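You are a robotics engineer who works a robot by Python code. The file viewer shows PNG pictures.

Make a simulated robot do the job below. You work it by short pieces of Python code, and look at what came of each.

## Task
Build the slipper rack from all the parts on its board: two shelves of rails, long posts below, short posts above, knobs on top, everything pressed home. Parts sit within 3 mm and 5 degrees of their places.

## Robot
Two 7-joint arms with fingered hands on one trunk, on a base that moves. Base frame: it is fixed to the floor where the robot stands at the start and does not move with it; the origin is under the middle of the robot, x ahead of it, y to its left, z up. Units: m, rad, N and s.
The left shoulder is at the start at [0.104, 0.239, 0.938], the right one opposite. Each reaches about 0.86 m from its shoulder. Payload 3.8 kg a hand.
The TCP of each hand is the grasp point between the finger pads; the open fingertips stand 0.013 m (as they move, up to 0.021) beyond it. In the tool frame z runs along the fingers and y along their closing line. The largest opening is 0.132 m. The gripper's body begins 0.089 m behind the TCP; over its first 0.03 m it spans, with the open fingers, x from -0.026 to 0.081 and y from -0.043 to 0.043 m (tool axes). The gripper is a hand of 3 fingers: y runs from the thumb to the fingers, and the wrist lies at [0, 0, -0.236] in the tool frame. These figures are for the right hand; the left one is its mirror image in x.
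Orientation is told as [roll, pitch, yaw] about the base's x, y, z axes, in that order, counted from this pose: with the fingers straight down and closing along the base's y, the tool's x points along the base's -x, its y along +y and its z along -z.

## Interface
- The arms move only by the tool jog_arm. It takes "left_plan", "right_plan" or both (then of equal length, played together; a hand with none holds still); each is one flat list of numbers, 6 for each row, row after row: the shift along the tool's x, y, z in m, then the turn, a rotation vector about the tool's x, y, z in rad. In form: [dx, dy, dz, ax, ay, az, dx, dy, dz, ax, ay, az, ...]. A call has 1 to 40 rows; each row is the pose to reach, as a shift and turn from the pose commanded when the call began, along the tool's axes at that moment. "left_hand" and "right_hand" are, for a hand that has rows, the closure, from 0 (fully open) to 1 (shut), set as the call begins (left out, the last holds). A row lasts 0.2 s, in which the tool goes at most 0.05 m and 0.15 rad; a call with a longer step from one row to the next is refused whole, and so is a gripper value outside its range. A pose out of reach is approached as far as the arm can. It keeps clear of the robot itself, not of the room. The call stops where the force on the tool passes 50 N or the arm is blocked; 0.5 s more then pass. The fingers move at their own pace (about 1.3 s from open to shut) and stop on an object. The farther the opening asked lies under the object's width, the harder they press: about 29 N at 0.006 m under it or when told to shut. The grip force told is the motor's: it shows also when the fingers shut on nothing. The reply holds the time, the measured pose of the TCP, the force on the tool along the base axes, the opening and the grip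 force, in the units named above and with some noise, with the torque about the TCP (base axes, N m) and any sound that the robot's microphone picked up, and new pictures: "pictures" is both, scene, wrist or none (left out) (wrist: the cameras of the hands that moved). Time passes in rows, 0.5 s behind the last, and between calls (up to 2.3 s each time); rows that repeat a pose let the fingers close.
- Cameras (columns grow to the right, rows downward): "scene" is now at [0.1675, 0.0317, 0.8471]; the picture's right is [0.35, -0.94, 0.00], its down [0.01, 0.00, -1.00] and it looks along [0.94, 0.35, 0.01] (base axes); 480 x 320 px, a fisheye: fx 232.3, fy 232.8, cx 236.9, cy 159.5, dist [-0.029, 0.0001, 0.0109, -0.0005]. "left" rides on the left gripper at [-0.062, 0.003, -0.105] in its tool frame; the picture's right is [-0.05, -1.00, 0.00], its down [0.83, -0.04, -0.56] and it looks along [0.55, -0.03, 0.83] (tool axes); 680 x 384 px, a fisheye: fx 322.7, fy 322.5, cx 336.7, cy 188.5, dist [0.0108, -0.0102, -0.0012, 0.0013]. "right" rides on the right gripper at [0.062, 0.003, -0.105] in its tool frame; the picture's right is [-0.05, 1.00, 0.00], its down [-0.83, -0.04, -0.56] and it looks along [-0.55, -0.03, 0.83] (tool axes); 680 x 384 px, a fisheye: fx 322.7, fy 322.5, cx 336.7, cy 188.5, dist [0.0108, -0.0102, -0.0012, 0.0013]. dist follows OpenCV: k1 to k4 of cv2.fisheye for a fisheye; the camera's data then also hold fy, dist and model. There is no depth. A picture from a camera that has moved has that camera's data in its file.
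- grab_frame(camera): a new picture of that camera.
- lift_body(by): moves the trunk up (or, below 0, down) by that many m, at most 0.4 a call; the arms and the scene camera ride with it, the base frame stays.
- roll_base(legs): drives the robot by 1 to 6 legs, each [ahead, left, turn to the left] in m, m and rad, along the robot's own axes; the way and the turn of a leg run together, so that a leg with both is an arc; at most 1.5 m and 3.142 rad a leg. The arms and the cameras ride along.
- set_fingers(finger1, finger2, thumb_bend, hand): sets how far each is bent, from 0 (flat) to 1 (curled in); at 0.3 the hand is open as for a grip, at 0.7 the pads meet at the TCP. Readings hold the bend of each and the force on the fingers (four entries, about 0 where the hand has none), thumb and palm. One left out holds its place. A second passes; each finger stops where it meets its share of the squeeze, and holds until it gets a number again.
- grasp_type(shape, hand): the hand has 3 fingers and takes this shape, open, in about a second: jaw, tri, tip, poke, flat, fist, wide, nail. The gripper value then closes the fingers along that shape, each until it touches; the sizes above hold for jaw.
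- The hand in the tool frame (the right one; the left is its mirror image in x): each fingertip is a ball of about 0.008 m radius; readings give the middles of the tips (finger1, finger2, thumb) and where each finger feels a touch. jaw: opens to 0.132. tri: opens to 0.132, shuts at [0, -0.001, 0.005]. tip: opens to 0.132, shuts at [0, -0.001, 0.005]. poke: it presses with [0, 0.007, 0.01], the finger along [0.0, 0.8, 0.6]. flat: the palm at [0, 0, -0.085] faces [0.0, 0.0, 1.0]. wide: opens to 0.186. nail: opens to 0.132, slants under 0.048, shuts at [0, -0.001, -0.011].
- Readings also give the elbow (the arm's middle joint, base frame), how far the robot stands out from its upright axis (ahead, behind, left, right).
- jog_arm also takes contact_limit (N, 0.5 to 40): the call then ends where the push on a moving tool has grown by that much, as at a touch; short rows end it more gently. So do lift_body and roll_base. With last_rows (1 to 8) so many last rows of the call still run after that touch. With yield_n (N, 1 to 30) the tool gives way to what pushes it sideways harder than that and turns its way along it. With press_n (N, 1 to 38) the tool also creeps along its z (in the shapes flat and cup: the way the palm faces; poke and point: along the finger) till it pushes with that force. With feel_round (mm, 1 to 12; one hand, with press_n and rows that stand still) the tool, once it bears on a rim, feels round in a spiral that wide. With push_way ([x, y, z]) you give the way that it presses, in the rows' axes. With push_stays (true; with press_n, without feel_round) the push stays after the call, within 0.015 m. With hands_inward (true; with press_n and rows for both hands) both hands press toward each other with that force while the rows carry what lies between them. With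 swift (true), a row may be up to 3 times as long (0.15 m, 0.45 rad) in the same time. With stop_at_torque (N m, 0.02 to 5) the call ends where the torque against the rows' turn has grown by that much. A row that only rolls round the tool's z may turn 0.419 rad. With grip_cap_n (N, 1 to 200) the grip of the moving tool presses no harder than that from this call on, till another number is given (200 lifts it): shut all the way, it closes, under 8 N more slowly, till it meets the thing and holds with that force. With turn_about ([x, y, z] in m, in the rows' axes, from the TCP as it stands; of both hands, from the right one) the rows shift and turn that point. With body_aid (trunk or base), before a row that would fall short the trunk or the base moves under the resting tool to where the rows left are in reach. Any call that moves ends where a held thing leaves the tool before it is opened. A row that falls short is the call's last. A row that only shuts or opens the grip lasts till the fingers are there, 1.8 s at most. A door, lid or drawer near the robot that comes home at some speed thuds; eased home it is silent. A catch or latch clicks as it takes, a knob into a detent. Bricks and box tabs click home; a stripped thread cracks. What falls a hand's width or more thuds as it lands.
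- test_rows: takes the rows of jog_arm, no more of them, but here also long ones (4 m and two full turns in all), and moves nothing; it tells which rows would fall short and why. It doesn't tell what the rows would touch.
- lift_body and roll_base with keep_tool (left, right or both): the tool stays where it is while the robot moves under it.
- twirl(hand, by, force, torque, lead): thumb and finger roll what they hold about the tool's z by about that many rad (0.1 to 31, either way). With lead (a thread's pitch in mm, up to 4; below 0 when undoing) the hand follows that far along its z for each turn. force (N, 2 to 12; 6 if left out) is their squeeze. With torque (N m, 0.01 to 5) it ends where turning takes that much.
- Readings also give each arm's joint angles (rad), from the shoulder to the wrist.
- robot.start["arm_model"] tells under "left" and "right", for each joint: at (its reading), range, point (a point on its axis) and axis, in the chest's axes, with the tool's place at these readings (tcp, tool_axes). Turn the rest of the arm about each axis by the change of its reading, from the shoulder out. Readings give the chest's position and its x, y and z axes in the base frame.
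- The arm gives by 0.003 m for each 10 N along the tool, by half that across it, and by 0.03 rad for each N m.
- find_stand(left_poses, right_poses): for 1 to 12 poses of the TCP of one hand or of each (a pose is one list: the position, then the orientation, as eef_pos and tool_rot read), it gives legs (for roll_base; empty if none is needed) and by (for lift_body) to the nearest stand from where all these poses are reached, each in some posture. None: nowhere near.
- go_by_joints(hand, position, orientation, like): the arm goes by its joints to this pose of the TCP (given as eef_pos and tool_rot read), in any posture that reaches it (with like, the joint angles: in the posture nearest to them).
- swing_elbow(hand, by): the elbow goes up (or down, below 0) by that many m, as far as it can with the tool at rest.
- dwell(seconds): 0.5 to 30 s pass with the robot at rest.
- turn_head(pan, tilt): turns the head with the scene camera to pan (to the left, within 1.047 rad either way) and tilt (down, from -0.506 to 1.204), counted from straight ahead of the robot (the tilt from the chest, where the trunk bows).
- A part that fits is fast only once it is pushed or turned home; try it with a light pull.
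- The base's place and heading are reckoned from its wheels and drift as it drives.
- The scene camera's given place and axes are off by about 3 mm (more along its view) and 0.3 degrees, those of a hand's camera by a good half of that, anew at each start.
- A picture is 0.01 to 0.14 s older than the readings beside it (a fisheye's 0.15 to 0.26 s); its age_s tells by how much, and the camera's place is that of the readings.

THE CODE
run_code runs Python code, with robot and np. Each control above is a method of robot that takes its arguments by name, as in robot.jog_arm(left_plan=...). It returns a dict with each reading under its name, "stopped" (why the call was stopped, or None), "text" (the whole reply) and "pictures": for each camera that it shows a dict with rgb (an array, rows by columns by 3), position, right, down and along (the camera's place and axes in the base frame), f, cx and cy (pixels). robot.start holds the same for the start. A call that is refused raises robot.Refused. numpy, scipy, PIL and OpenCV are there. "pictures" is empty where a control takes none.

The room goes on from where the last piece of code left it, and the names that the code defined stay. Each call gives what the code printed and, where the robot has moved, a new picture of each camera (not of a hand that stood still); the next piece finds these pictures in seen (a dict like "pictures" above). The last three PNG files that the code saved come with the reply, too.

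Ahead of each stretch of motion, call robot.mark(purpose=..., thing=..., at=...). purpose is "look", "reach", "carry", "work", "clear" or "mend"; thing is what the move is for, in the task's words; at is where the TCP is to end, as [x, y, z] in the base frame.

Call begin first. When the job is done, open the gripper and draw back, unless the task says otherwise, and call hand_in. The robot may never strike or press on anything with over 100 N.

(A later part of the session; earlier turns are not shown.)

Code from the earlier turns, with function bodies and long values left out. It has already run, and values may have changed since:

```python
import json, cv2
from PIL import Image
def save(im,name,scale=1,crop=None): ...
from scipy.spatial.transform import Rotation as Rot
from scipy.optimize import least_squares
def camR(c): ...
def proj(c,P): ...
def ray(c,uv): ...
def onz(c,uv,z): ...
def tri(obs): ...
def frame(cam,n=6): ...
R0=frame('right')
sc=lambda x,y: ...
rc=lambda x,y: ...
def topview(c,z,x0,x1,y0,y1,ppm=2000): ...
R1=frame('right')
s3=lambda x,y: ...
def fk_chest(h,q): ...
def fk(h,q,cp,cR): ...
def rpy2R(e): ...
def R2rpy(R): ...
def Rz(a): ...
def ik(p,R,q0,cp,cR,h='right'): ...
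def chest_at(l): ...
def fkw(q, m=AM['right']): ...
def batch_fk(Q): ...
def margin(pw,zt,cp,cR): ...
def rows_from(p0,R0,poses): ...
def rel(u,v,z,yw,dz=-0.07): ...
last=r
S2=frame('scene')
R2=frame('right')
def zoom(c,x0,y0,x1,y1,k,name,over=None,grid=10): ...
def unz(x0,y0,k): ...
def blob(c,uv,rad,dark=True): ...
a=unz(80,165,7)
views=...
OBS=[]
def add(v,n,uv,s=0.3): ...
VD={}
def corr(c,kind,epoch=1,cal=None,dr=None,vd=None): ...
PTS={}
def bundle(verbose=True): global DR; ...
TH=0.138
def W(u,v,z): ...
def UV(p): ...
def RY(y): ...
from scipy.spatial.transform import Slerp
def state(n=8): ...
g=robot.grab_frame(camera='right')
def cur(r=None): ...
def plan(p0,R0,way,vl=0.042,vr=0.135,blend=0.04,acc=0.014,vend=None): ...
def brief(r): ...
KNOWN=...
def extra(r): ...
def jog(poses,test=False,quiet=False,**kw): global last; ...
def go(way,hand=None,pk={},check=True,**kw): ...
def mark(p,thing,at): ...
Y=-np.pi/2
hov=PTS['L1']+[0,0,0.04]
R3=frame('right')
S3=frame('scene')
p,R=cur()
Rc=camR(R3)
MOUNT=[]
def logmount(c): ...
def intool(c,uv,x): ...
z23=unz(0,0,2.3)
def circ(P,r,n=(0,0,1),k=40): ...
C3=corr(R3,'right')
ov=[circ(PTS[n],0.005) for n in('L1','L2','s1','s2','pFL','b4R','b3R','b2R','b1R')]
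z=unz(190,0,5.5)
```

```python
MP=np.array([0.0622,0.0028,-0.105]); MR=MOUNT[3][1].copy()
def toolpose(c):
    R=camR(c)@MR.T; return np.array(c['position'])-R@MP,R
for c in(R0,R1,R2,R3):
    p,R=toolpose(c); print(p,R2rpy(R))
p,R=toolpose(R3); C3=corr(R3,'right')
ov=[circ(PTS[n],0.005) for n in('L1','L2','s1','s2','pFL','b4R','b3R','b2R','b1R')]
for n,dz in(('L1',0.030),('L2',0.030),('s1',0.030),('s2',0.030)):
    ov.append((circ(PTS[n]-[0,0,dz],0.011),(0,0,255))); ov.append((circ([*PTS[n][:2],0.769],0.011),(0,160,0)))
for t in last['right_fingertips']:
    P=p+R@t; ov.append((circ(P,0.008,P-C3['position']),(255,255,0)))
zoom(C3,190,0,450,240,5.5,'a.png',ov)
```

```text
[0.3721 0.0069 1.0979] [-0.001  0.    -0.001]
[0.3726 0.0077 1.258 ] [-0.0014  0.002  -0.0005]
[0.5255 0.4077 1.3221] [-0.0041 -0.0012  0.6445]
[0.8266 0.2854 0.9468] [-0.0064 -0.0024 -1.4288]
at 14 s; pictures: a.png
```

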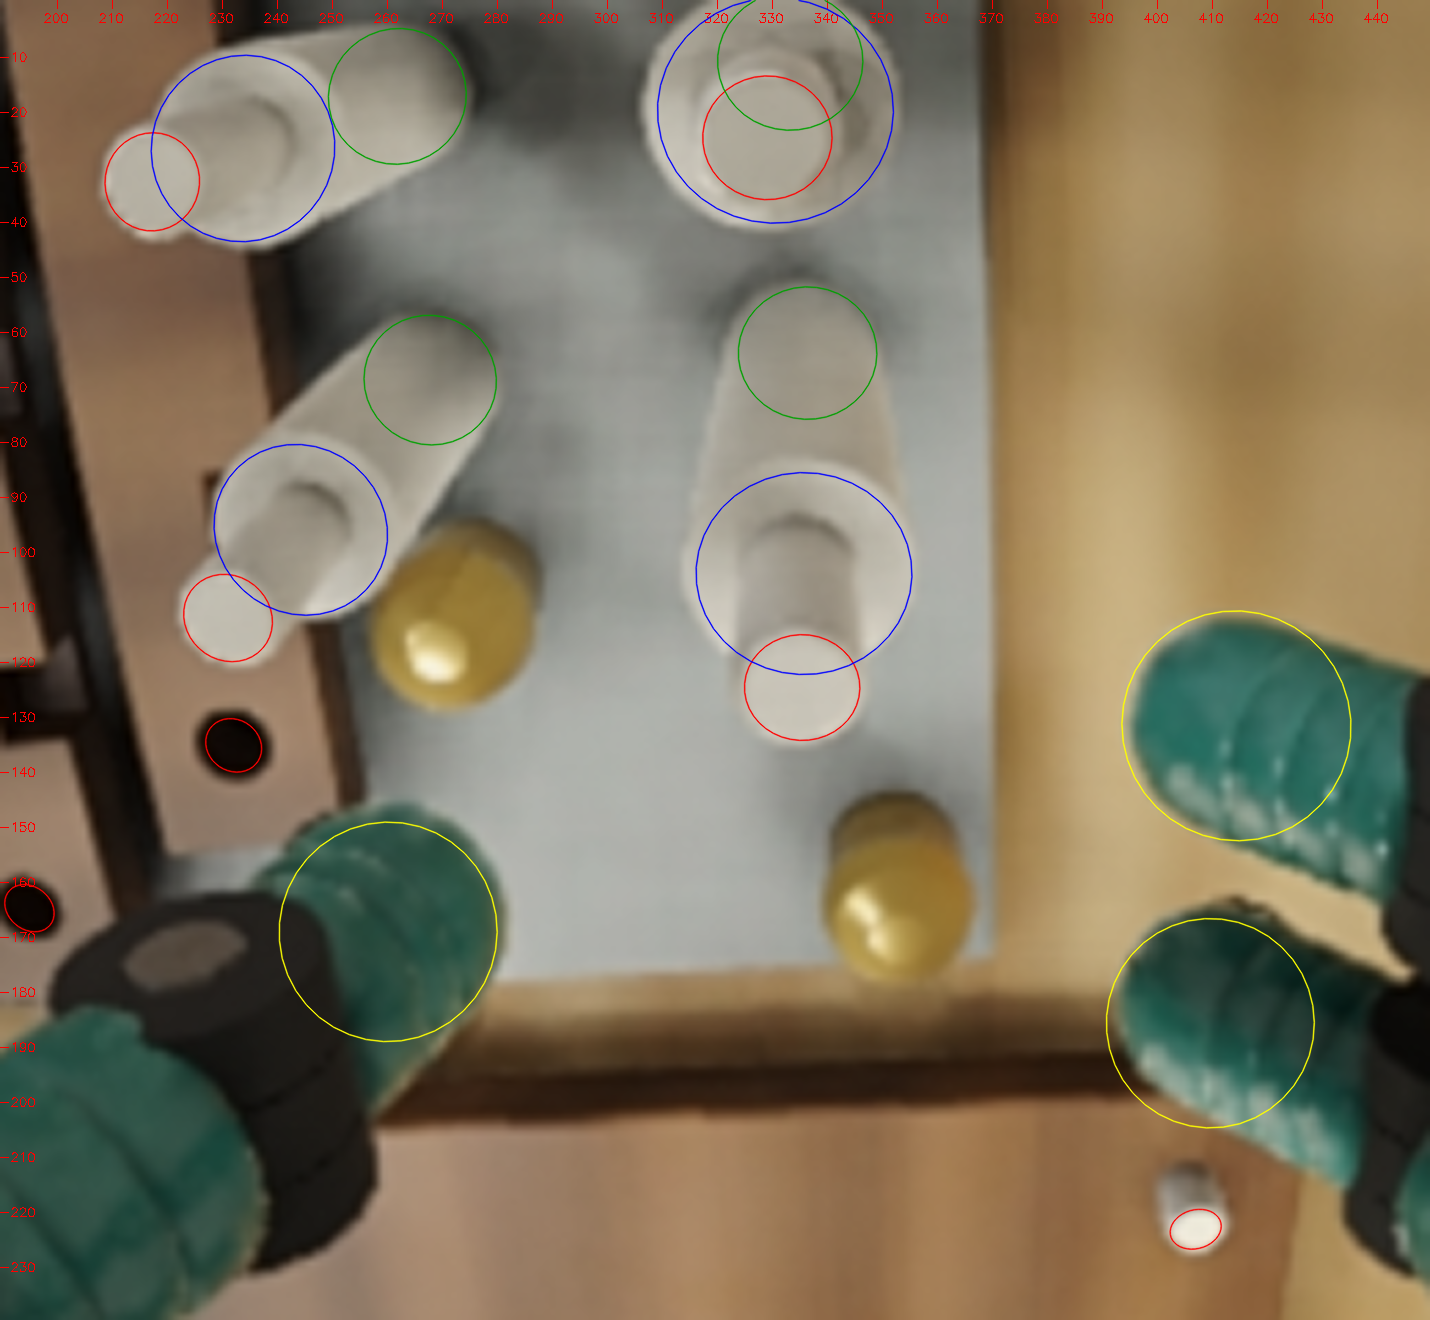

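```python
def cur(r=None):
    if r is not None: return np.array(r['right_eef_pos']),rpy2R(r['right_tool_rot'])
    return toolpose(robot.grab_frame(camera='right')['pictures']['right'])
def where():
    p,R=cur(); return f"settled uvz={UV(p)} rpy={R2rpy(R)-[0,0,TH]}"
def grip(v,**kw):
    global last
    last=robot.jog_arm(right_plan=[0.]*6,right_hand=v,**kw); print(brief(last),last['right_fingertips'],last['right_finger forces'],extra(last)); return last
ZB=0.769
Rg=RY(Y); g=np.r_[PTS['L1'][:2],0.869]-0.0016*Rg[:,1]
mark('reach','long post',g)
go([(g+[0,0,0.055],Rg,0.015),(g,Rg)],hand=0.72,pk=dict(vl=0.025,acc=0.008)); print(where())
Ra=frame('right'); Sa=frame('scene'); zoom(Ra,190,60,490,300,4,'a.png')
```

```text
test: 7 every row is in reach
stop=None uvz=[0.8531 0.1723 0.8696] rpy=[ 0.005 -0.004 -1.576] F=[-0.2, 0.3, 0.4] T=[0.01, -0.06, 0.01] w=0.037 g=0.2 q=[1.806, 1.031, -1.913, 1.447, 1.881, -1.075, 1.178] ["right joints allow a turn about the tool's z of: [2.094, -4.189]"]
settled uvz=[0.8536 0.1713 0.8704] rpy=[ 0.0016 -0.0049 -1.5755]
at 15 s; pictures: scene, right, a.png
```

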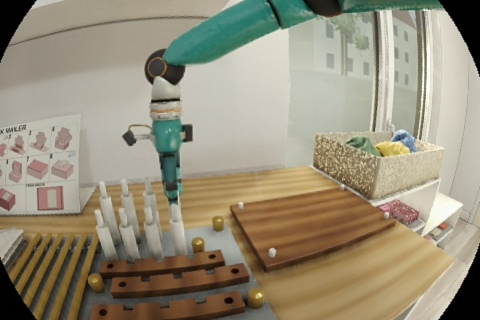

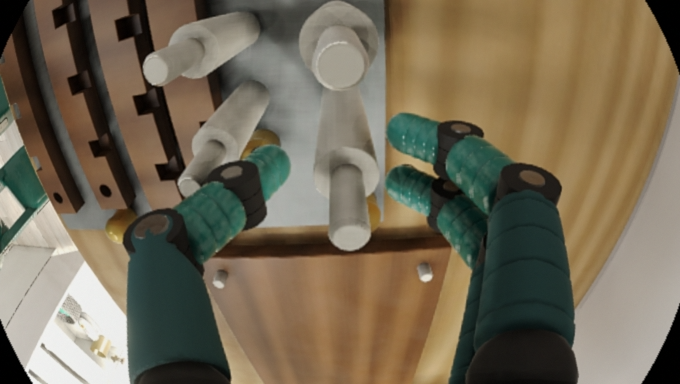

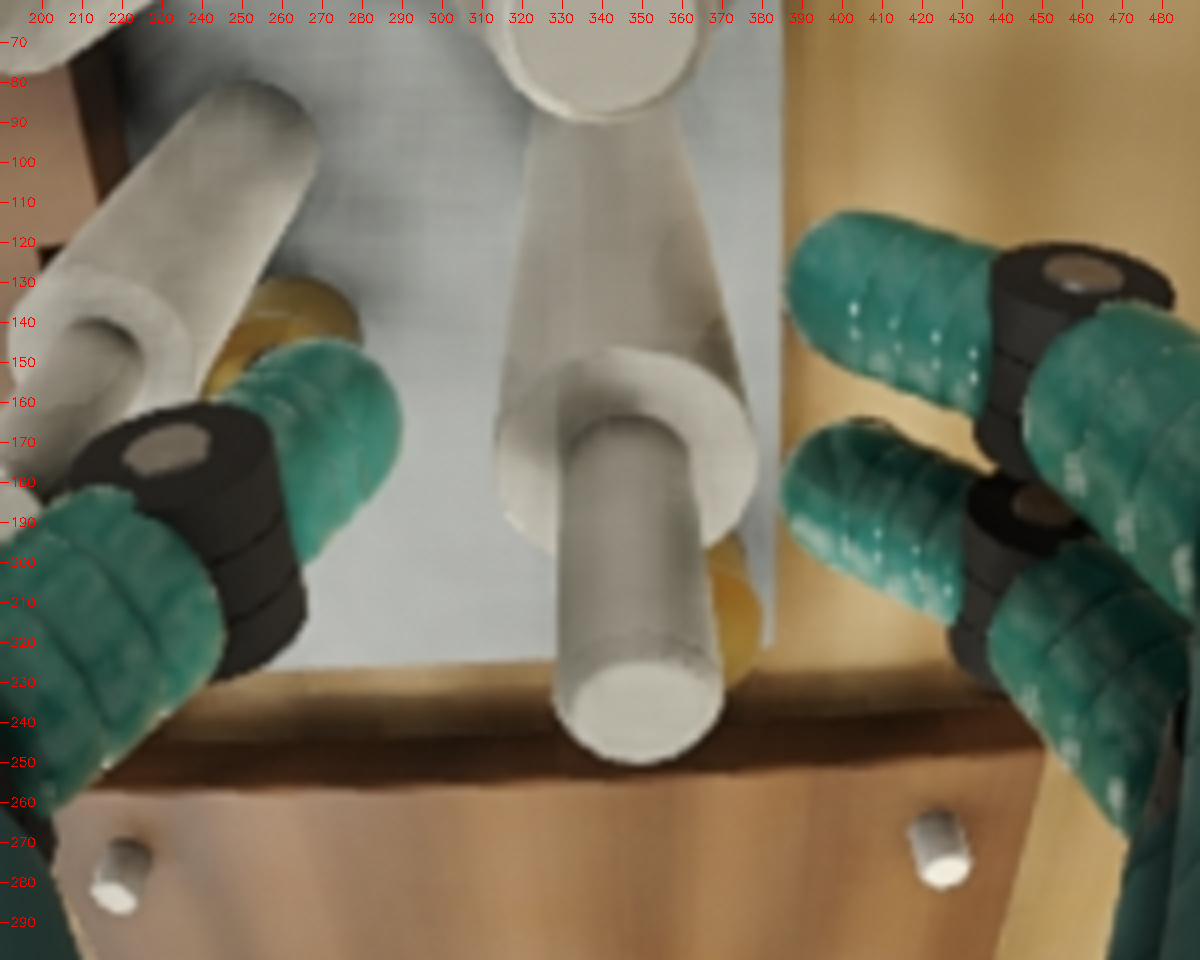

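```python
views['Ra']=(Ra,'right',1); z=unz(190,60,4)
add('Ra','L1',z(644,710),0.4); add('Ra','pFL',z(944,866),0.3); add('Ra','pNL',z(115,894),0.3); add('Ra','L2',(338.6,70.5),1.0)
for n,p_ in {'b2R':(105,191),'b1R':(59,198)}.items(): add('Ra',n,blob(Ra,p_,9),0.25)
bundle(False); print(PTS['L1'],PTS['pFL'],PTS['pNL'])
p,R=cur(); g=np.r_[PTS['L1'][:2],p[2]]-0.0016*R[:,1]
jog([(g,RY(Y))]); print(where())
grip(1.0); print(where())
Rb=frame('right'); PG,RG=cur()
mark('carry','long post',PTS['pFR']+[0,0,0.1])
go([(PG+[0,0,0.05],RG)],pk=dict(vl=0.025,acc=0.01)); print(where())
Rc_=frame('right'); Sc=frame('scene')
zoom(Rb,190,20,490,300,3.5,'a.png');zoom(Rc_,190,20,490,300,3.5,'b.png')
```

```text
[0.8256 0.2884 0.9089] [0.9139 0.1378 0.7941] [0.7255 0.1123 0.7945]
stop=None uvz=[0.8542 0.1751 0.8706] rpy=[-0.001  0.007 -1.568] F=[-0.3, 0.4, -0.3] T=[0.0, 0.01, 0.01] w=0.037 g=0.0 q=[1.801, 1.031, -1.902, 1.435, 1.892, -1.077, 1.155] ["right joints allow a turn about the tool's z of: [1.92, -4.189]"]
settled uvz=[0.8565 0.1737 0.871 ] rpy=[-0.0044  0.0086 -1.5675]
stop=None uvz=[0.8544 0.1749 0.8704] rpy=[-0.001  0.007 -1.57 ] F=[-0.8, -0.2, -0.2] T=[-0.03, -0.03, 0.0] w=0.0148 g=20.3 q=[1.801, 1.031, -1.902, 1.435, 1.892, -1.077, 1.155] [[0.012, 0.014, 0.0049], [-0.0116, 0.0152, 0.005], [-0.0001, -0.0161, 0.0039]] [4.6, 5.3, 0.0, 0.0, 9.8, 0.0] ['right_mean force: [-0.14, -0.12, -0.28]', 'right_touch: [[0.0083, 0.0091, 0.0052], [-0.0082, 0.0125, 0.0053], [-0.0005, -0.0093, 0.0035]]', "right joints allow a turn about the tool's z of: [1.92, -4.189]"]
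settled uvz=[0.8568 0.1735 0.8707] rpy=[-0.0045  0.0084 -1.568 ]
test: 5 every row is in reach
stop=None uvz=[0.856  0.175  0.9197] rpy=[-0.003  0.007 -1.57 ] F=[0.3, 0.0, -0.1] T=[-0.02, 0.03, -0.01] w=0.0146 g=20.4 q=[1.885, 1.073, -1.892, 1.461, 1.934, -1.157, 1.148] ['right_touch: [[0.0075, 0.0101, 0.0045], [-0.0072, 0.0121, 0.0046], [-0.0003, -0.0089, 0.0043]]', "right joints allow a turn about the tool's z of: [1.92, -4.189]"]
settled uvz=[0.8534 0.1733 0.9201] rpy=[-0.0034  0.0082 -1.5683]
at 19 s; pictures: scene, right, a.png, b.png
```

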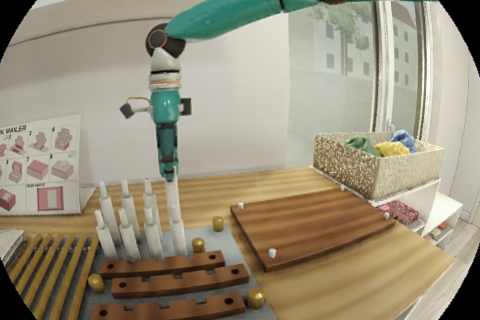

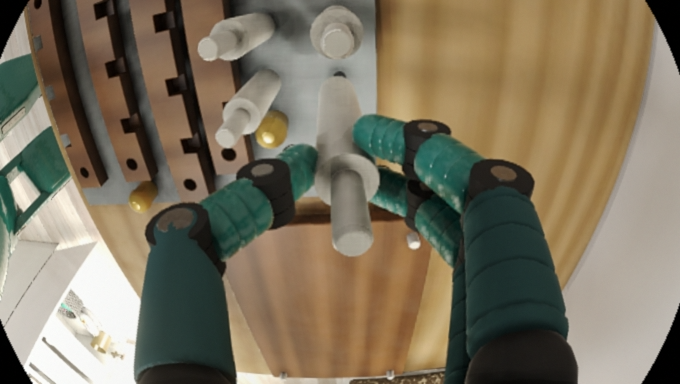

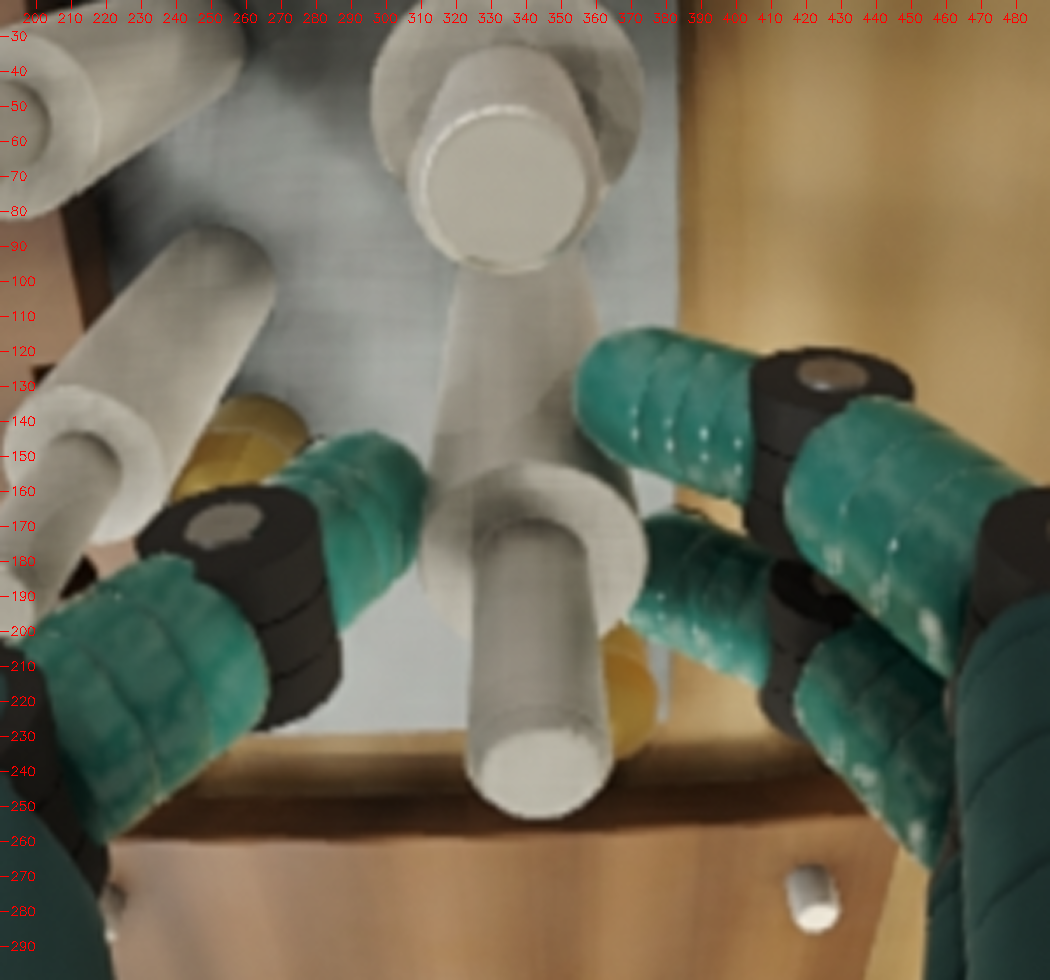

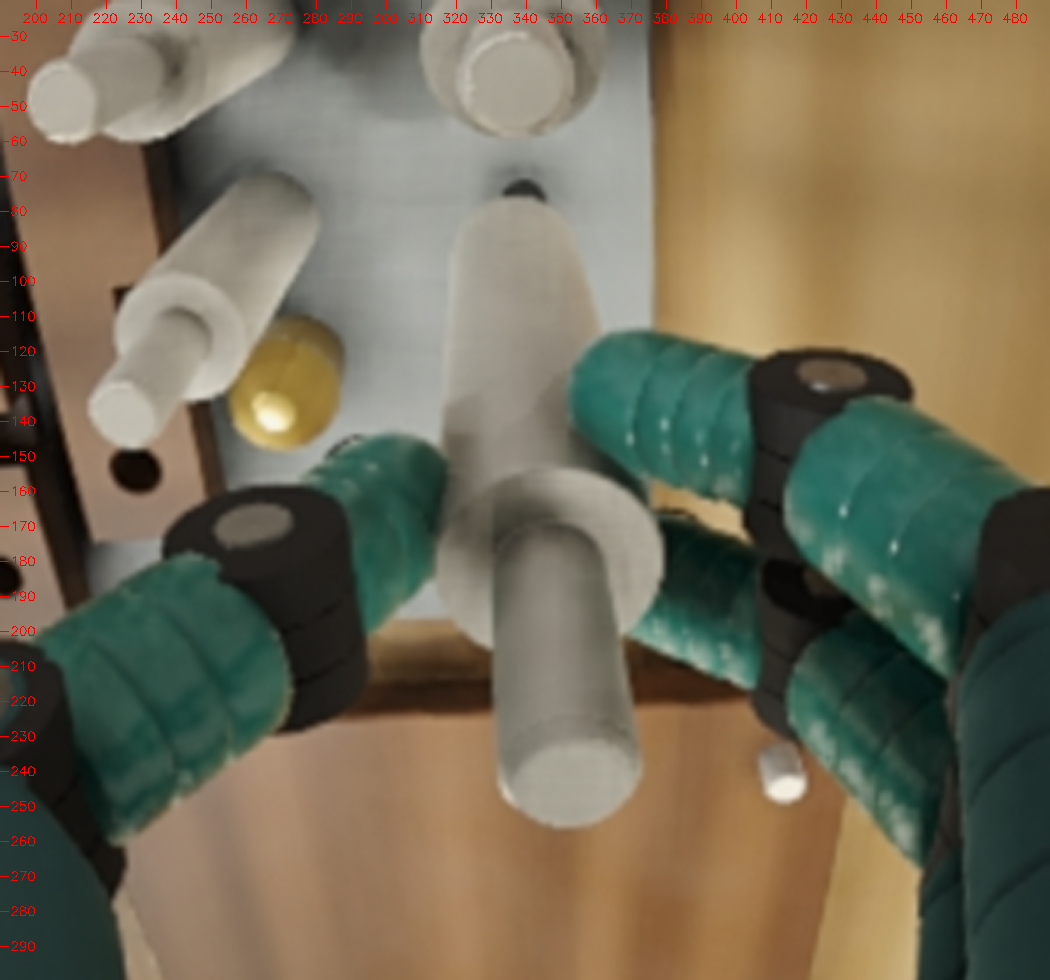

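```python
print(last['right_fingertips'],last['right_finger forces'])
z=unz(190,20,3.5)
C=corr(Rc_,'right')
for n,p_ in {'s1':(122,413),'s2':(61,101),'L2':(516,78),'pFL':(786,786),'b4R':(135,470)}.items(): print(n,proj(C,PTS[n])[0]-z(*p_))
C=corr(Rb,'right')
for n,p_ in {'L2':(504,188),'pFL':(818,916)}.items(): print(n,proj(C,PTS[n])[0]-z(*p_))
from scipy.ndimage import map_coordinates, gaussian_filter
def cyl_outline(c,A,B,r,arcA=True,arcB=True,n=24):
    # silhouette of a cylinder from A to B: points and outward directions
    A=np.array(A,float);B=np.array(B,float); ax=(B-A)/np.linalg.norm(B-A); o=np.array(c['position'])-A; o=o-ax*(o@ax); d=np.linalg.norm(o); e1=o/d; e2=np.cross(ax,e1)
    ph=np.arccos(min(r/d,1)); out=[]
    for s in(1,-1):
        nn=e1*np.cos(ph)+s*e2*np.sin(ph); out.append(A+np.linspace(0,1,n)[:,None]*(B-A)+r*nn)
    return out
def post_ov(c,bot,ax,L,col=(255,0,0)):
    ax=np.array(ax)/np.linalg.norm(ax); sh=bot+ax*(L-0.030); top=bot+ax*L
    return [(x,col) for x in cyl_outline(c,bot,sh,0.012)+[circ(bot,0.012,ax),circ(sh,0.012,ax),circ(top,0.005,ax)]]
def inhand_cam(c):
    # camera in the tool frame
    C=corr(c,'right'); p,R=toolpose(c); o=dict(C); o['position']=R.T@(C['position']-p)
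    for k in('right','down','along'): o[k]=R.T@C[k]
    return o
H=inhand_cam(Rc_); print(H['position'])
zb=PG[2]-ZB; print(zb)
def fit_post(H,bot_pts,side_pts,top_c,zb,L):
    def f(x):
        bot=np.array([x[0],x[1],zb]); top=np.array([x[2],x[3],zb-L]); ax=(top-bot)/np.linalg.norm(top-bot); res=[]
        cb=proj(H,circ(bot,0.012,ax,400))
        for q in bot_pts: res.append(np.min(np.linalg.norm(cb-q,axis=1)))
        for q in side_pts:
            d=ray(H,q)[0]; nn=np.cross(d,ax); nn/=np.linalg.norm(nn); res.append((abs((H['position']-bot)@nn)-0.012)*1800)
        res+=list(proj(H,top)[0]-top_c); return res
    s=least_squares(f,[0.001,0.001,0,0.001],x_scale=0.001,diff_step=None); print(s.x,s.fun.round(1)); return s.x
x=fit_post(H,[z(520,196),z(480,204),z(555,207)],[z(455,240),z(443,400),z(578,240),z(600,325)],z(570,780),zb,0.14)
bot=np.array([x[0],x[1],zb]); top=np.array([x[2],x[3],zb-0.14])
zoom(H,280,60,420,270,6,'a.png',post_ov(H,bot,top-bot,0.14))
```

```text
[[0.012, 0.014, 0.0049], [-0.0116, 0.0152, 0.005], [0.0002, -0.0149, 0.0039]] [9.4, 10.8, 0.0, 0.0, 19.4, 0.1]
s1 [1.7991 0.3686]
s2 [ 1.7153 -0.2057]
L2 [3.155  0.9429]
pFL [ 1.1745 -0.2443]
b4R [ 1.1509 -0.057 ]
L2 [-7.0358  2.0965]
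pFL [-1.8493  0.5014]
[ 0.0626  0.003  -0.1056]
0.10169351151178596
[-0.0004  0.0007 -0.0015  0.0043] [ 0.3  0.4  0.1 -0.5  0.   0.1 -0.5 -0.1  0. ]
at 19 s; pictures: a.png
```

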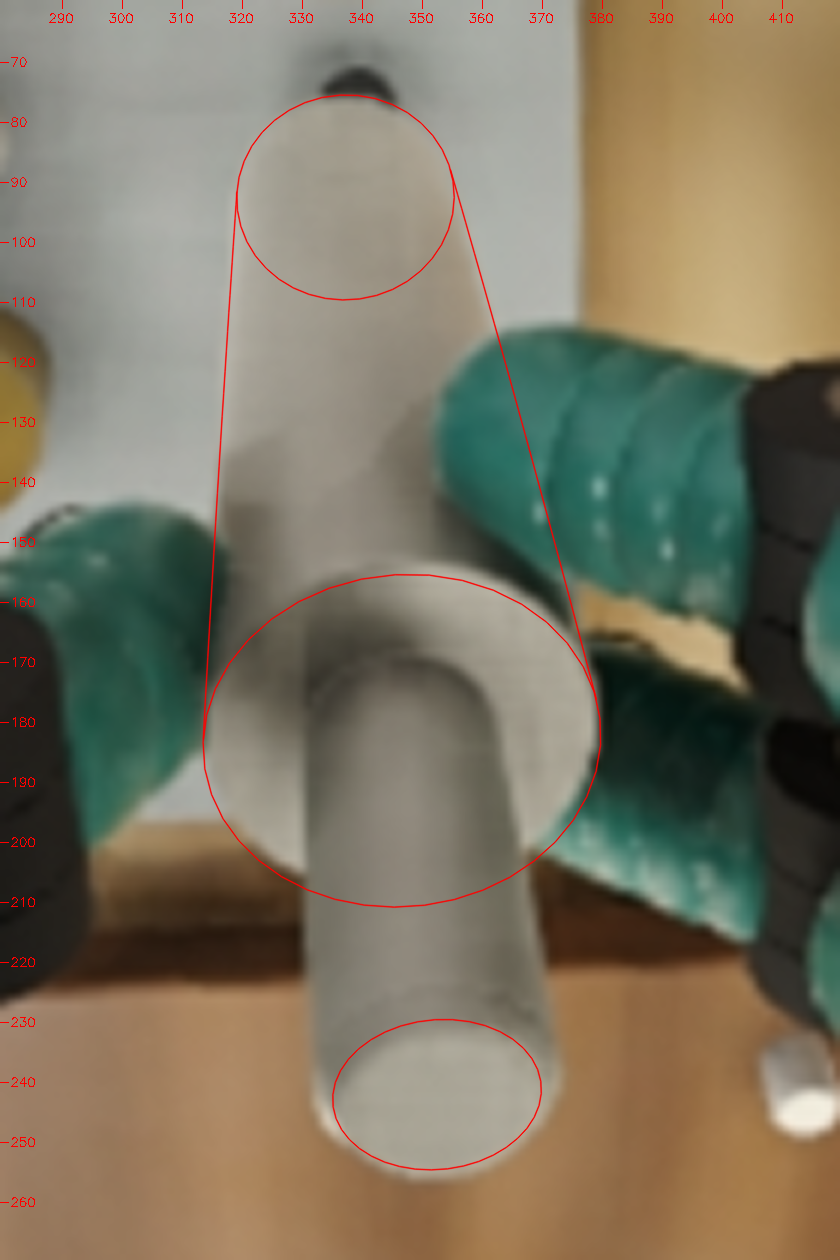

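```python
def upright(ax_tool,yaw):
    # tool rotation that makes ax_tool point up, nearest to the straight-down pose with that yaw
    R=RY(yaw); a=R@ax_tool/np.linalg.norm(ax_tool); v=np.cross(a,[0,0,1]); return Rot.from_rotvec(v/max(np.linalg.norm(v),1e-9)*np.arcsin(np.linalg.norm(v))).as_matrix()@R
HELD=dict(bot=bot,ax=(top-bot)/0.14)
def pose_for(P,yaw=Y):
    R=upright(HELD['ax'],yaw); return np.array(P)-R@HELD['bot'],R
ZP=0.794
pin=np.r_[PTS['pFR'][:2],ZP]
ph,Rh=pose_for(pin+W(-0.022,0,0.010))
mark('carry','long post',pose_for(pin)[0])
go([(ph+W(0,0.05,0.012),Rh),(ph,Rh)]); print(where())
R4=frame('right'); S4=frame('scene'); H=inhand_cam(R4)
C=corr(R4,'right'); p,R=toolpose(R4)
ov=post_ov(C,p+R@HELD['bot'],R@HELD['ax'],0.14)+[circ(pin,0.0055),circ(pin-[0,0,0.012],0.0055)]
zoom(C,290,50,420,150,9,'a.png',ov); zoom(corr(S4,'scene'),305,120,375,210,11,'b.png',ov)
```

```text
test: 15 every row is in reach
stop=None uvz=[ 0.9011 -0.3165  0.9061] rpy=[ 0.034 -0.016 -1.577] F=[-1.1, -0.3, 0.0] T=[0.01, -0.01, 0.03] w=0.0145 g=20.0 q=[1.487, 1.773, -1.927, 1.103, 2.14, -1.114, -0.014] ['right_touch: [[0.0079, 0.009, 0.0049], [-0.0079, 0.0116, 0.0047], [-0.0005, -0.0094, 0.0038]]', "right joints allow a turn about the tool's z of: [2.967, -2.967]"]
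settled uvz=[ 0.9021 -0.3179  0.9079] rpy=[ 0.0315 -0.0159 -1.5731]
at 22 s; pictures: scene, right, a.png, b.png
```

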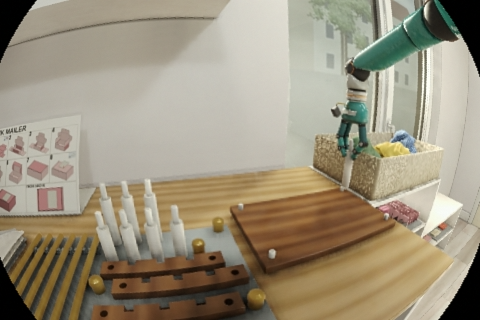

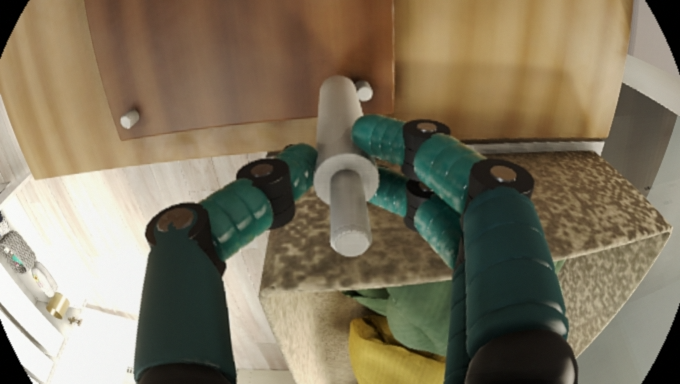

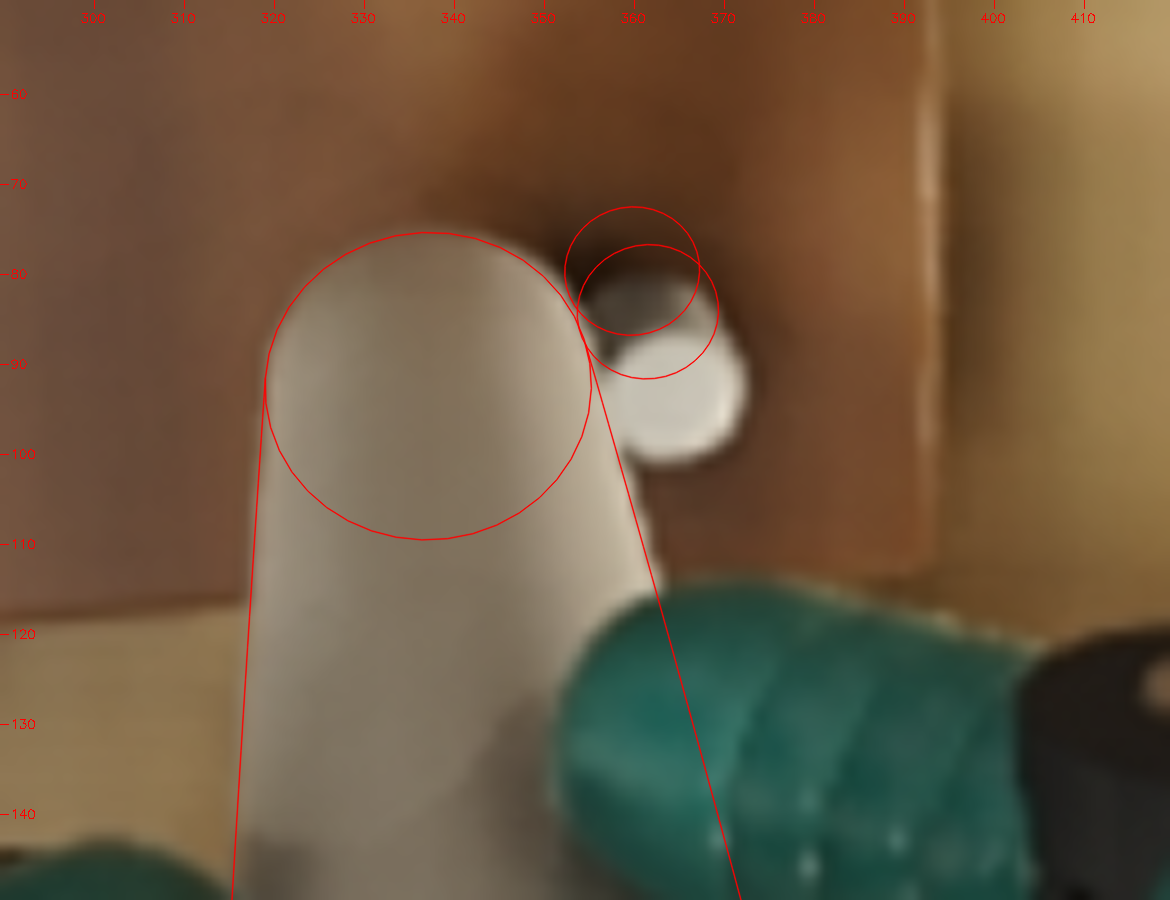

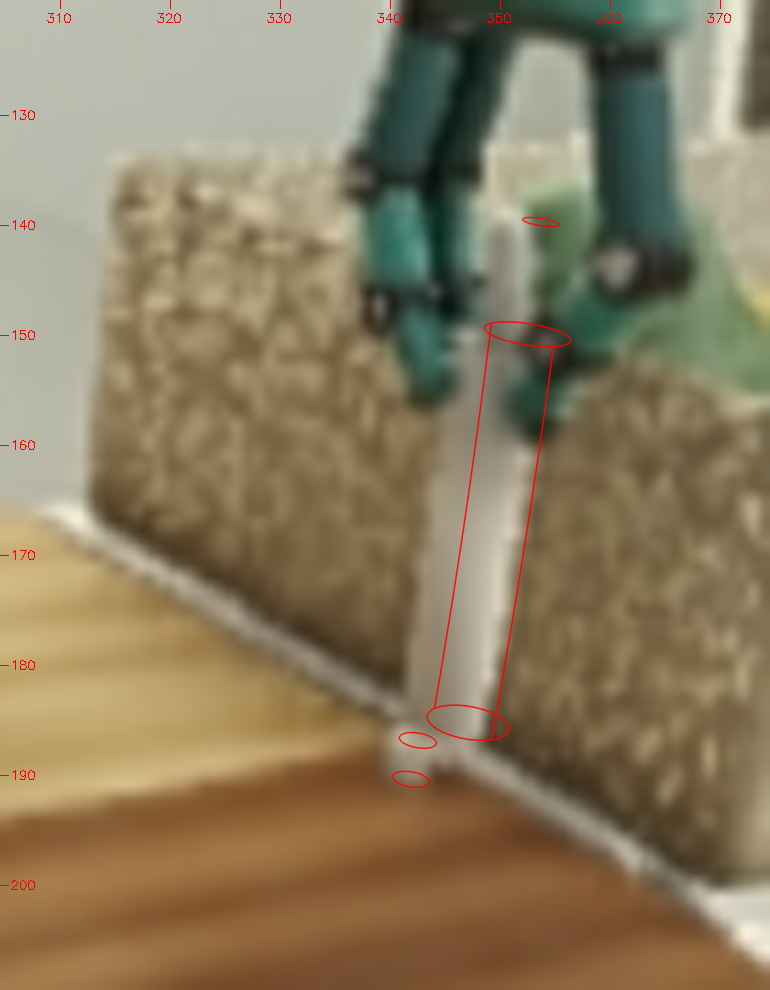

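```python
views['R4']=(R4,'right',1); views['Rc']=(Rc_,'right',1)
def sheet(items,name,half=12,k=10,ncol=6):
    tiles=[]
    for lab,c,uv,ov in items:
        x0,y0=int(round(uv[0]))-half,int(round(uv[1]))-half
        cc=dict(c); pad=half*2; cc['rgb']=cv2.copyMakeBorder(c['rgb'],pad,pad,pad,pad,cv2.BORDER_CONSTANT); cc['cx']+=pad; cc['cy']+=pad
        t=zoom(cc,x0+pad,y0+pad,x0+pad+2*half,y0+pad+2*half,k,None,ov,grid=0); cv2.putText(t,f'{lab} {x0},{y0}',(2,12),0,0.45,(0,0,255),1); tiles.append(t)
    while len(tiles)%ncol: tiles.append(tiles[0]*0)
    Image.fromarray(np.vstack([np.hstack(tiles[i:i+ncol]) for i in range(0,len(tiles),ncol)])).save(name)
def VC(v): return corr(*views[v],vd=VD.get(v))
its=[]
for n in('pNL','pFL','pNR','pFR'):
    for v in('R0','R1','R2','S1','S2','R4' if 'R' in n else 'Ra'):
        c=VC(v); its.append((n+' '+v,c,proj(c,PTS[n])[0],[circ(PTS[n],0.0055),(circ(PTS[n]-[0,0,.012],0.0055),(0,200,0))]))
sheet(its,'a.png',12,10,6)
```

```text
at 22 s; pictures: a.png
```

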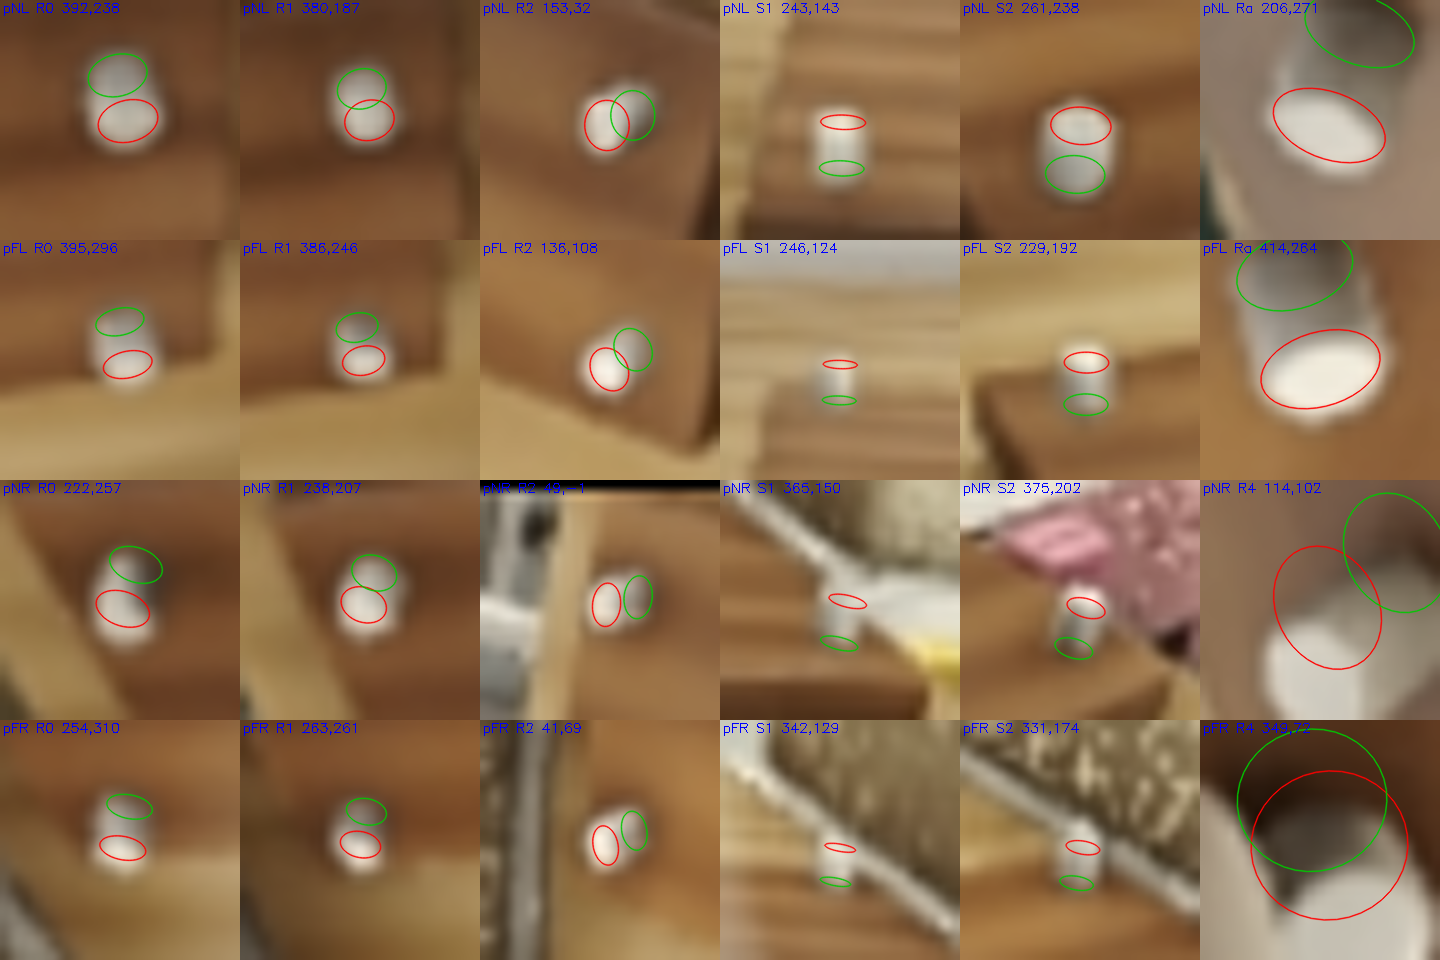

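```python
R4b=frame('right'); S4b=frame('scene')
print(R4b['position'],R4['position'],R4b['age_s'],np.abs(R4b['rgb'].astype(int)-R4['rgb']).mean(),S4b['position'],S4['position'],S2['position'],S4b['along'],S2['along'])
print(last['chest position'],last['chest axes'],last['robot x, y, heading'])
def shift(a,b,box):
    x0,y0,x1,y1=box; A=a['rgb'][y0:y1,x0:x1].astype(np.float32).mean(2);B=b['rgb'][y0:y1,x0:x1].astype(np.float32).mean(2)
    M=np.eye(2,3,dtype=np.float32); cv2.findTransformECC(A,B,M,cv2.MOTION_TRANSLATION,(3,100,1e-6),None,1); return M[:,2]
print('scene shift',[shift(S2,S4b,bx) for bx in[(200,240,300,310),(10,120,70,210),(380,140,440,230),(225,195,260,230)]])
print('hand shift',shift(R4,R4b,(355,70,400,110)))
cp=np.array(last['chest position']); cR=np.array(last['chest axes']).T
pp,RR,_=fk('right',last['right_joint angles'],cp,cR); print(UV(pp),R2rpy(RR)-[0,0,TH])
C=corr(R4b,'right')
Image.fromarray(topview(C,0.782,0.68,1.08,-0.32,-0.05,3000)).save('a.png')
C=VC('R2'); Image.fromarray(topview(C,0.782,0.68,1.08,-0.32,-0.05,3000)).save('b.png')
C=VC('R0'); Image.fromarray(topview(C,0.782,0.68,1.08,-0.32,-0.05,3000)).save('c.png')
```

```text
[ 0.9281 -0.1276  1.0119] [ 0.9281 -0.1276  1.0119] 0.181 1.889422487745098 [0.4107 0.2274 1.0699] [0.4107 0.2274 1.0699] [0.4106 0.2275 1.068 ] [ 0.9436 -0.1454 -0.2974] [ 0.9436 -0.1453 -0.2974]
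[0.2285, 0.1736, 1.1723] [[0.7842, 0.5916, -0.1871], [-0.6022, 0.7983, 0.0001], [0.1494, 0.1126, 0.9823]] [0.2343, 0.1768, 0.647]
scene shift [array([-0.4391,  0.8749], dtype=float32), array([-0.4519,  0.6883], dtype=float32), array([-0.5599,  0.3302], dtype=float32), array([-0.4318,  0.6913], dtype=float32)]
hand shift [-0.001 -0.002]
[ 0.9008 -0.3158  0.9055] [ 0.032  -0.0143 -1.5766]
at 22 s; pictures: a.png, b.png, c.png
```

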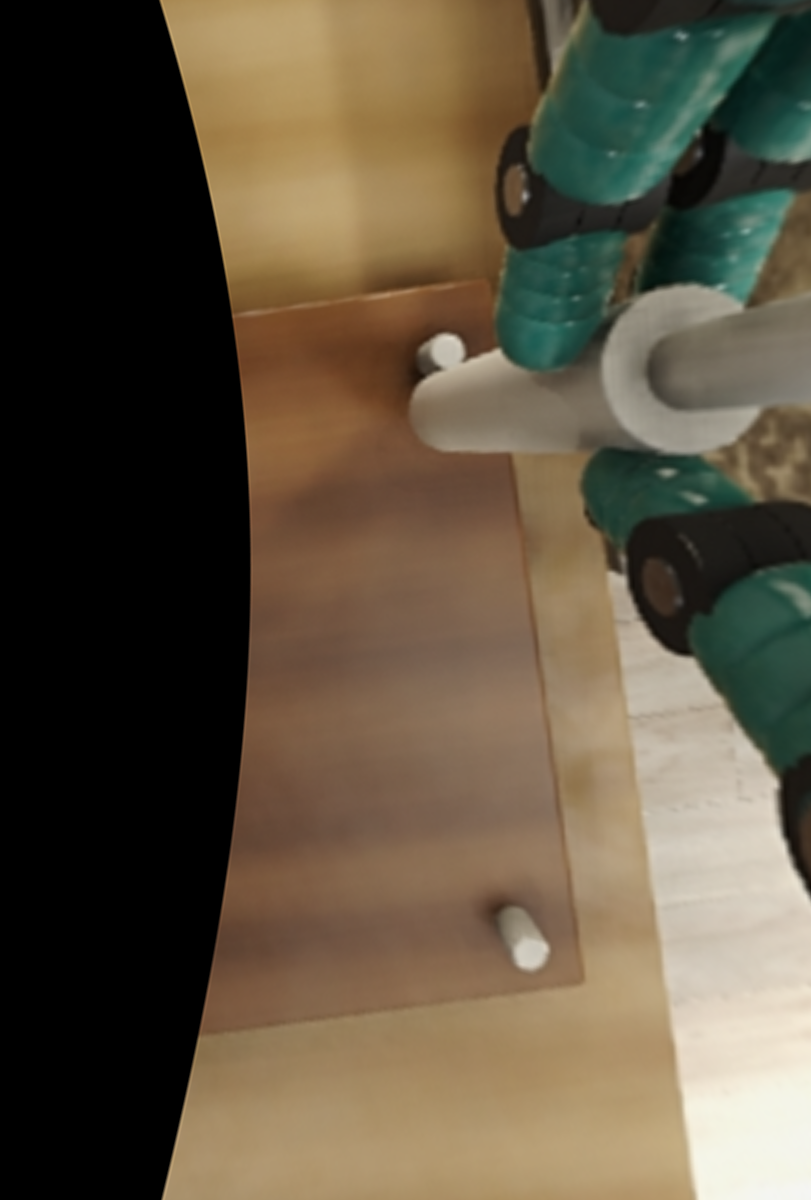

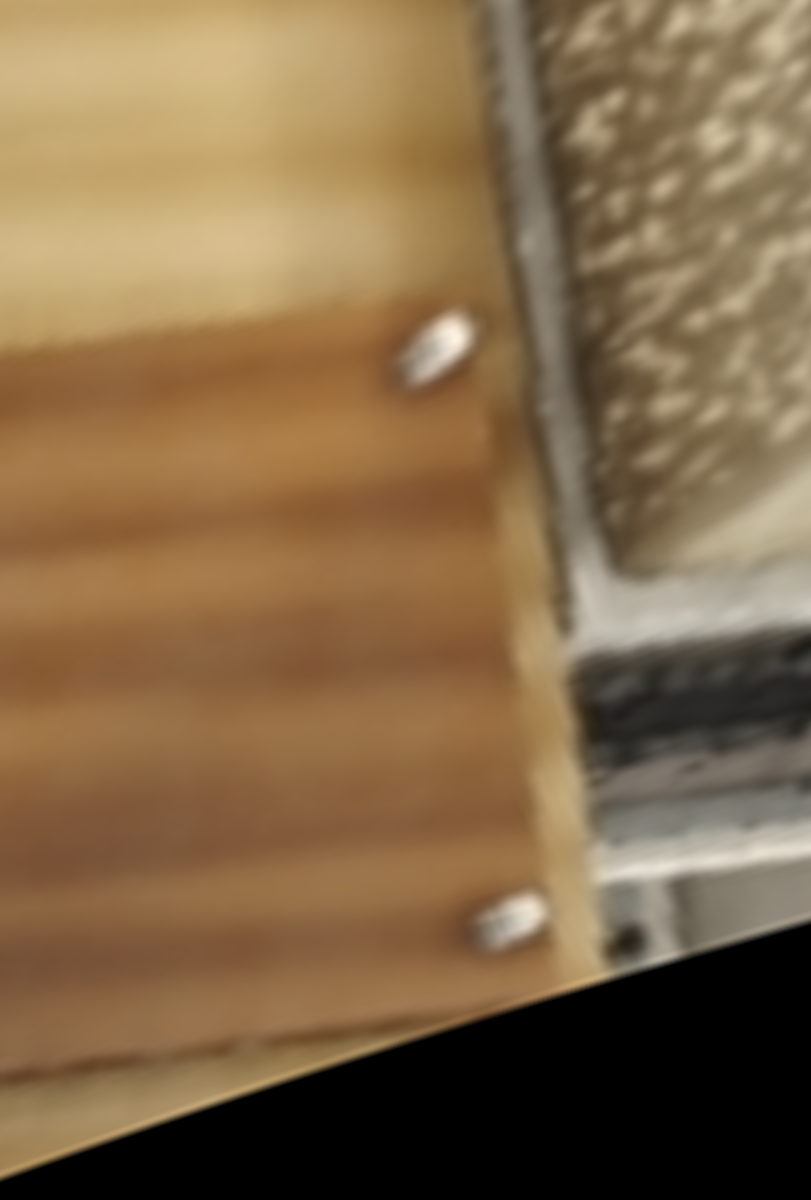

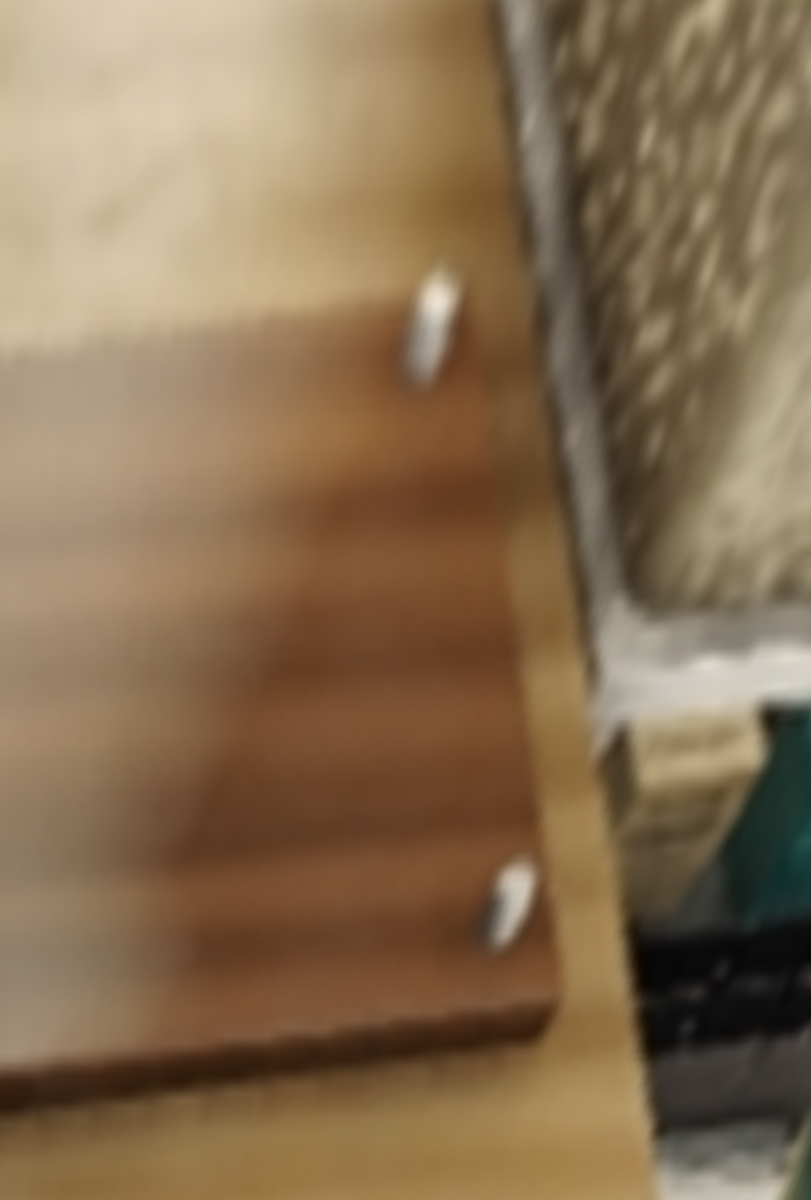

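```python
def edge_pts(c,P,half=5,sign=0,chan=None,minstr=3):
    # subpixel edges across the projected polyline P
    uv=proj(c,P); t=np.gradient(uv,axis=0); t/=np.linalg.norm(t,axis=1)[:,None]; nrm=np.stack([-t[:,1],t[:,0]],1)
    im=gaussian_filter(c['rgb'].astype(float),(0.6,0.6,0)); s=np.arange(-half,half+.01,0.25); out=[]
    for q,nn,tt in zip(uv,nrm,t):
        if not(3<q[0]<im.shape[1]-4 and 3<q[1]<im.shape[0]-4): continue
        prof=0
        for dt in(-1,0,1):
            X=q+dt*tt+s[:,None]*nn; prof=prof+np.stack([map_coordinates(im[...,k],[X[:,1],X[:,0]],order=1,mode='nearest') for k in range(3)],1)/3
        gr=np.gradient(prof,0.25,axis=0); gr=gaussian_filter(gr,(1.5,0))
        m=np.linalg.norm(gr,axis=1) if sign==0 else sign*(gr@np.array(chan if chan is not None else [1,1,1.]))
        i=int(np.argmax(m))
        if 0<i<len(s)-1 and m[i]>minstr:
            d=0.5*(m[i-1]-m[i+1])/(m[i-1]-2*m[i]+m[i+1]); out.append(q+(s[i]+0.25*d)*nn)
    return np.array(out)
def seg(A,B,n=20): return np.linspace(np.array(A,float),np.array(B,float),n)
def line_normal(c,pts):
    d=ray(c,pts)
    for i in range(3):
        n=np.linalg.svd(d)[2][-1]; e=np.abs(d@n); d=d[e<max(2.5*np.median(e),3e-4)]
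    return n,np.std(d@n)*c['f'],len(d)
C=corr(R4b,'right')
def pixseg(c,a,b,z,n=25): A,B=onz(c,[a,b],z); return seg(A,B,n)
lines={'plate far':((394,3),(394,105),'v'),'plate near':((88,5),(119,132),'v'),'table far':((631,25),(609,132),'v'),'table near':((2,92),(33,172),'v'),'plate right':((130,138),(312,117),'u'),'table right':((42,177),(280,150),'u')}
NN={}
im=C['rgb'].copy()
for k,(a_,b_,d_) in lines.items():
    e=edge_pts(C,pixseg(C,a_,b_,0.78),4); n,s_,cnt=line_normal(C,e); NN[k]=(n,d_); print(k,round(s_,2),cnt,UV(n))
    for q in e: cv2.circle(im,tuple(int(round(v)) for v in q),1,(255,0,0),-1)
save(im,'a.png',2.2)
def f(x): 
    Rr=Rot.from_rotvec(x).as_matrix(); return [(Rr@UV(n))[0 if d_=='u' else 1] for n,d_ in NN.values()]
s=least_squares(f,[0,0,0]); print('rot err (u,v,z)',s.x,s.fun)
z=unz(290,50,9); pf=z(680,393)
its=[('NR',C,(127,123),[])]; sheet(its,'b.png',12,20,1)
```

```text
plate far 0.54 22 [0.9814 0.0372 0.1884]
plate near 0.08 22 [-0.7707  0.0029  0.6372]
table far 0.04 17 [-0.6259 -0.0101 -0.7798]
table near 0.04 24 [-0.5515  0.0033  0.8342]
plate right 0.09 17 [ 0.001  -0.9277  0.3732]
table right 0.09 18 [-0.0007  0.8886 -0.4586]
rot err (u,v,z) [ 0.0138  0.0397 -0.019 ] [ 0.0161  0.0083  0.0127  0.0019 -0.0022 -0.0017]
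at 22 s; pictures: a.png, b.png
```

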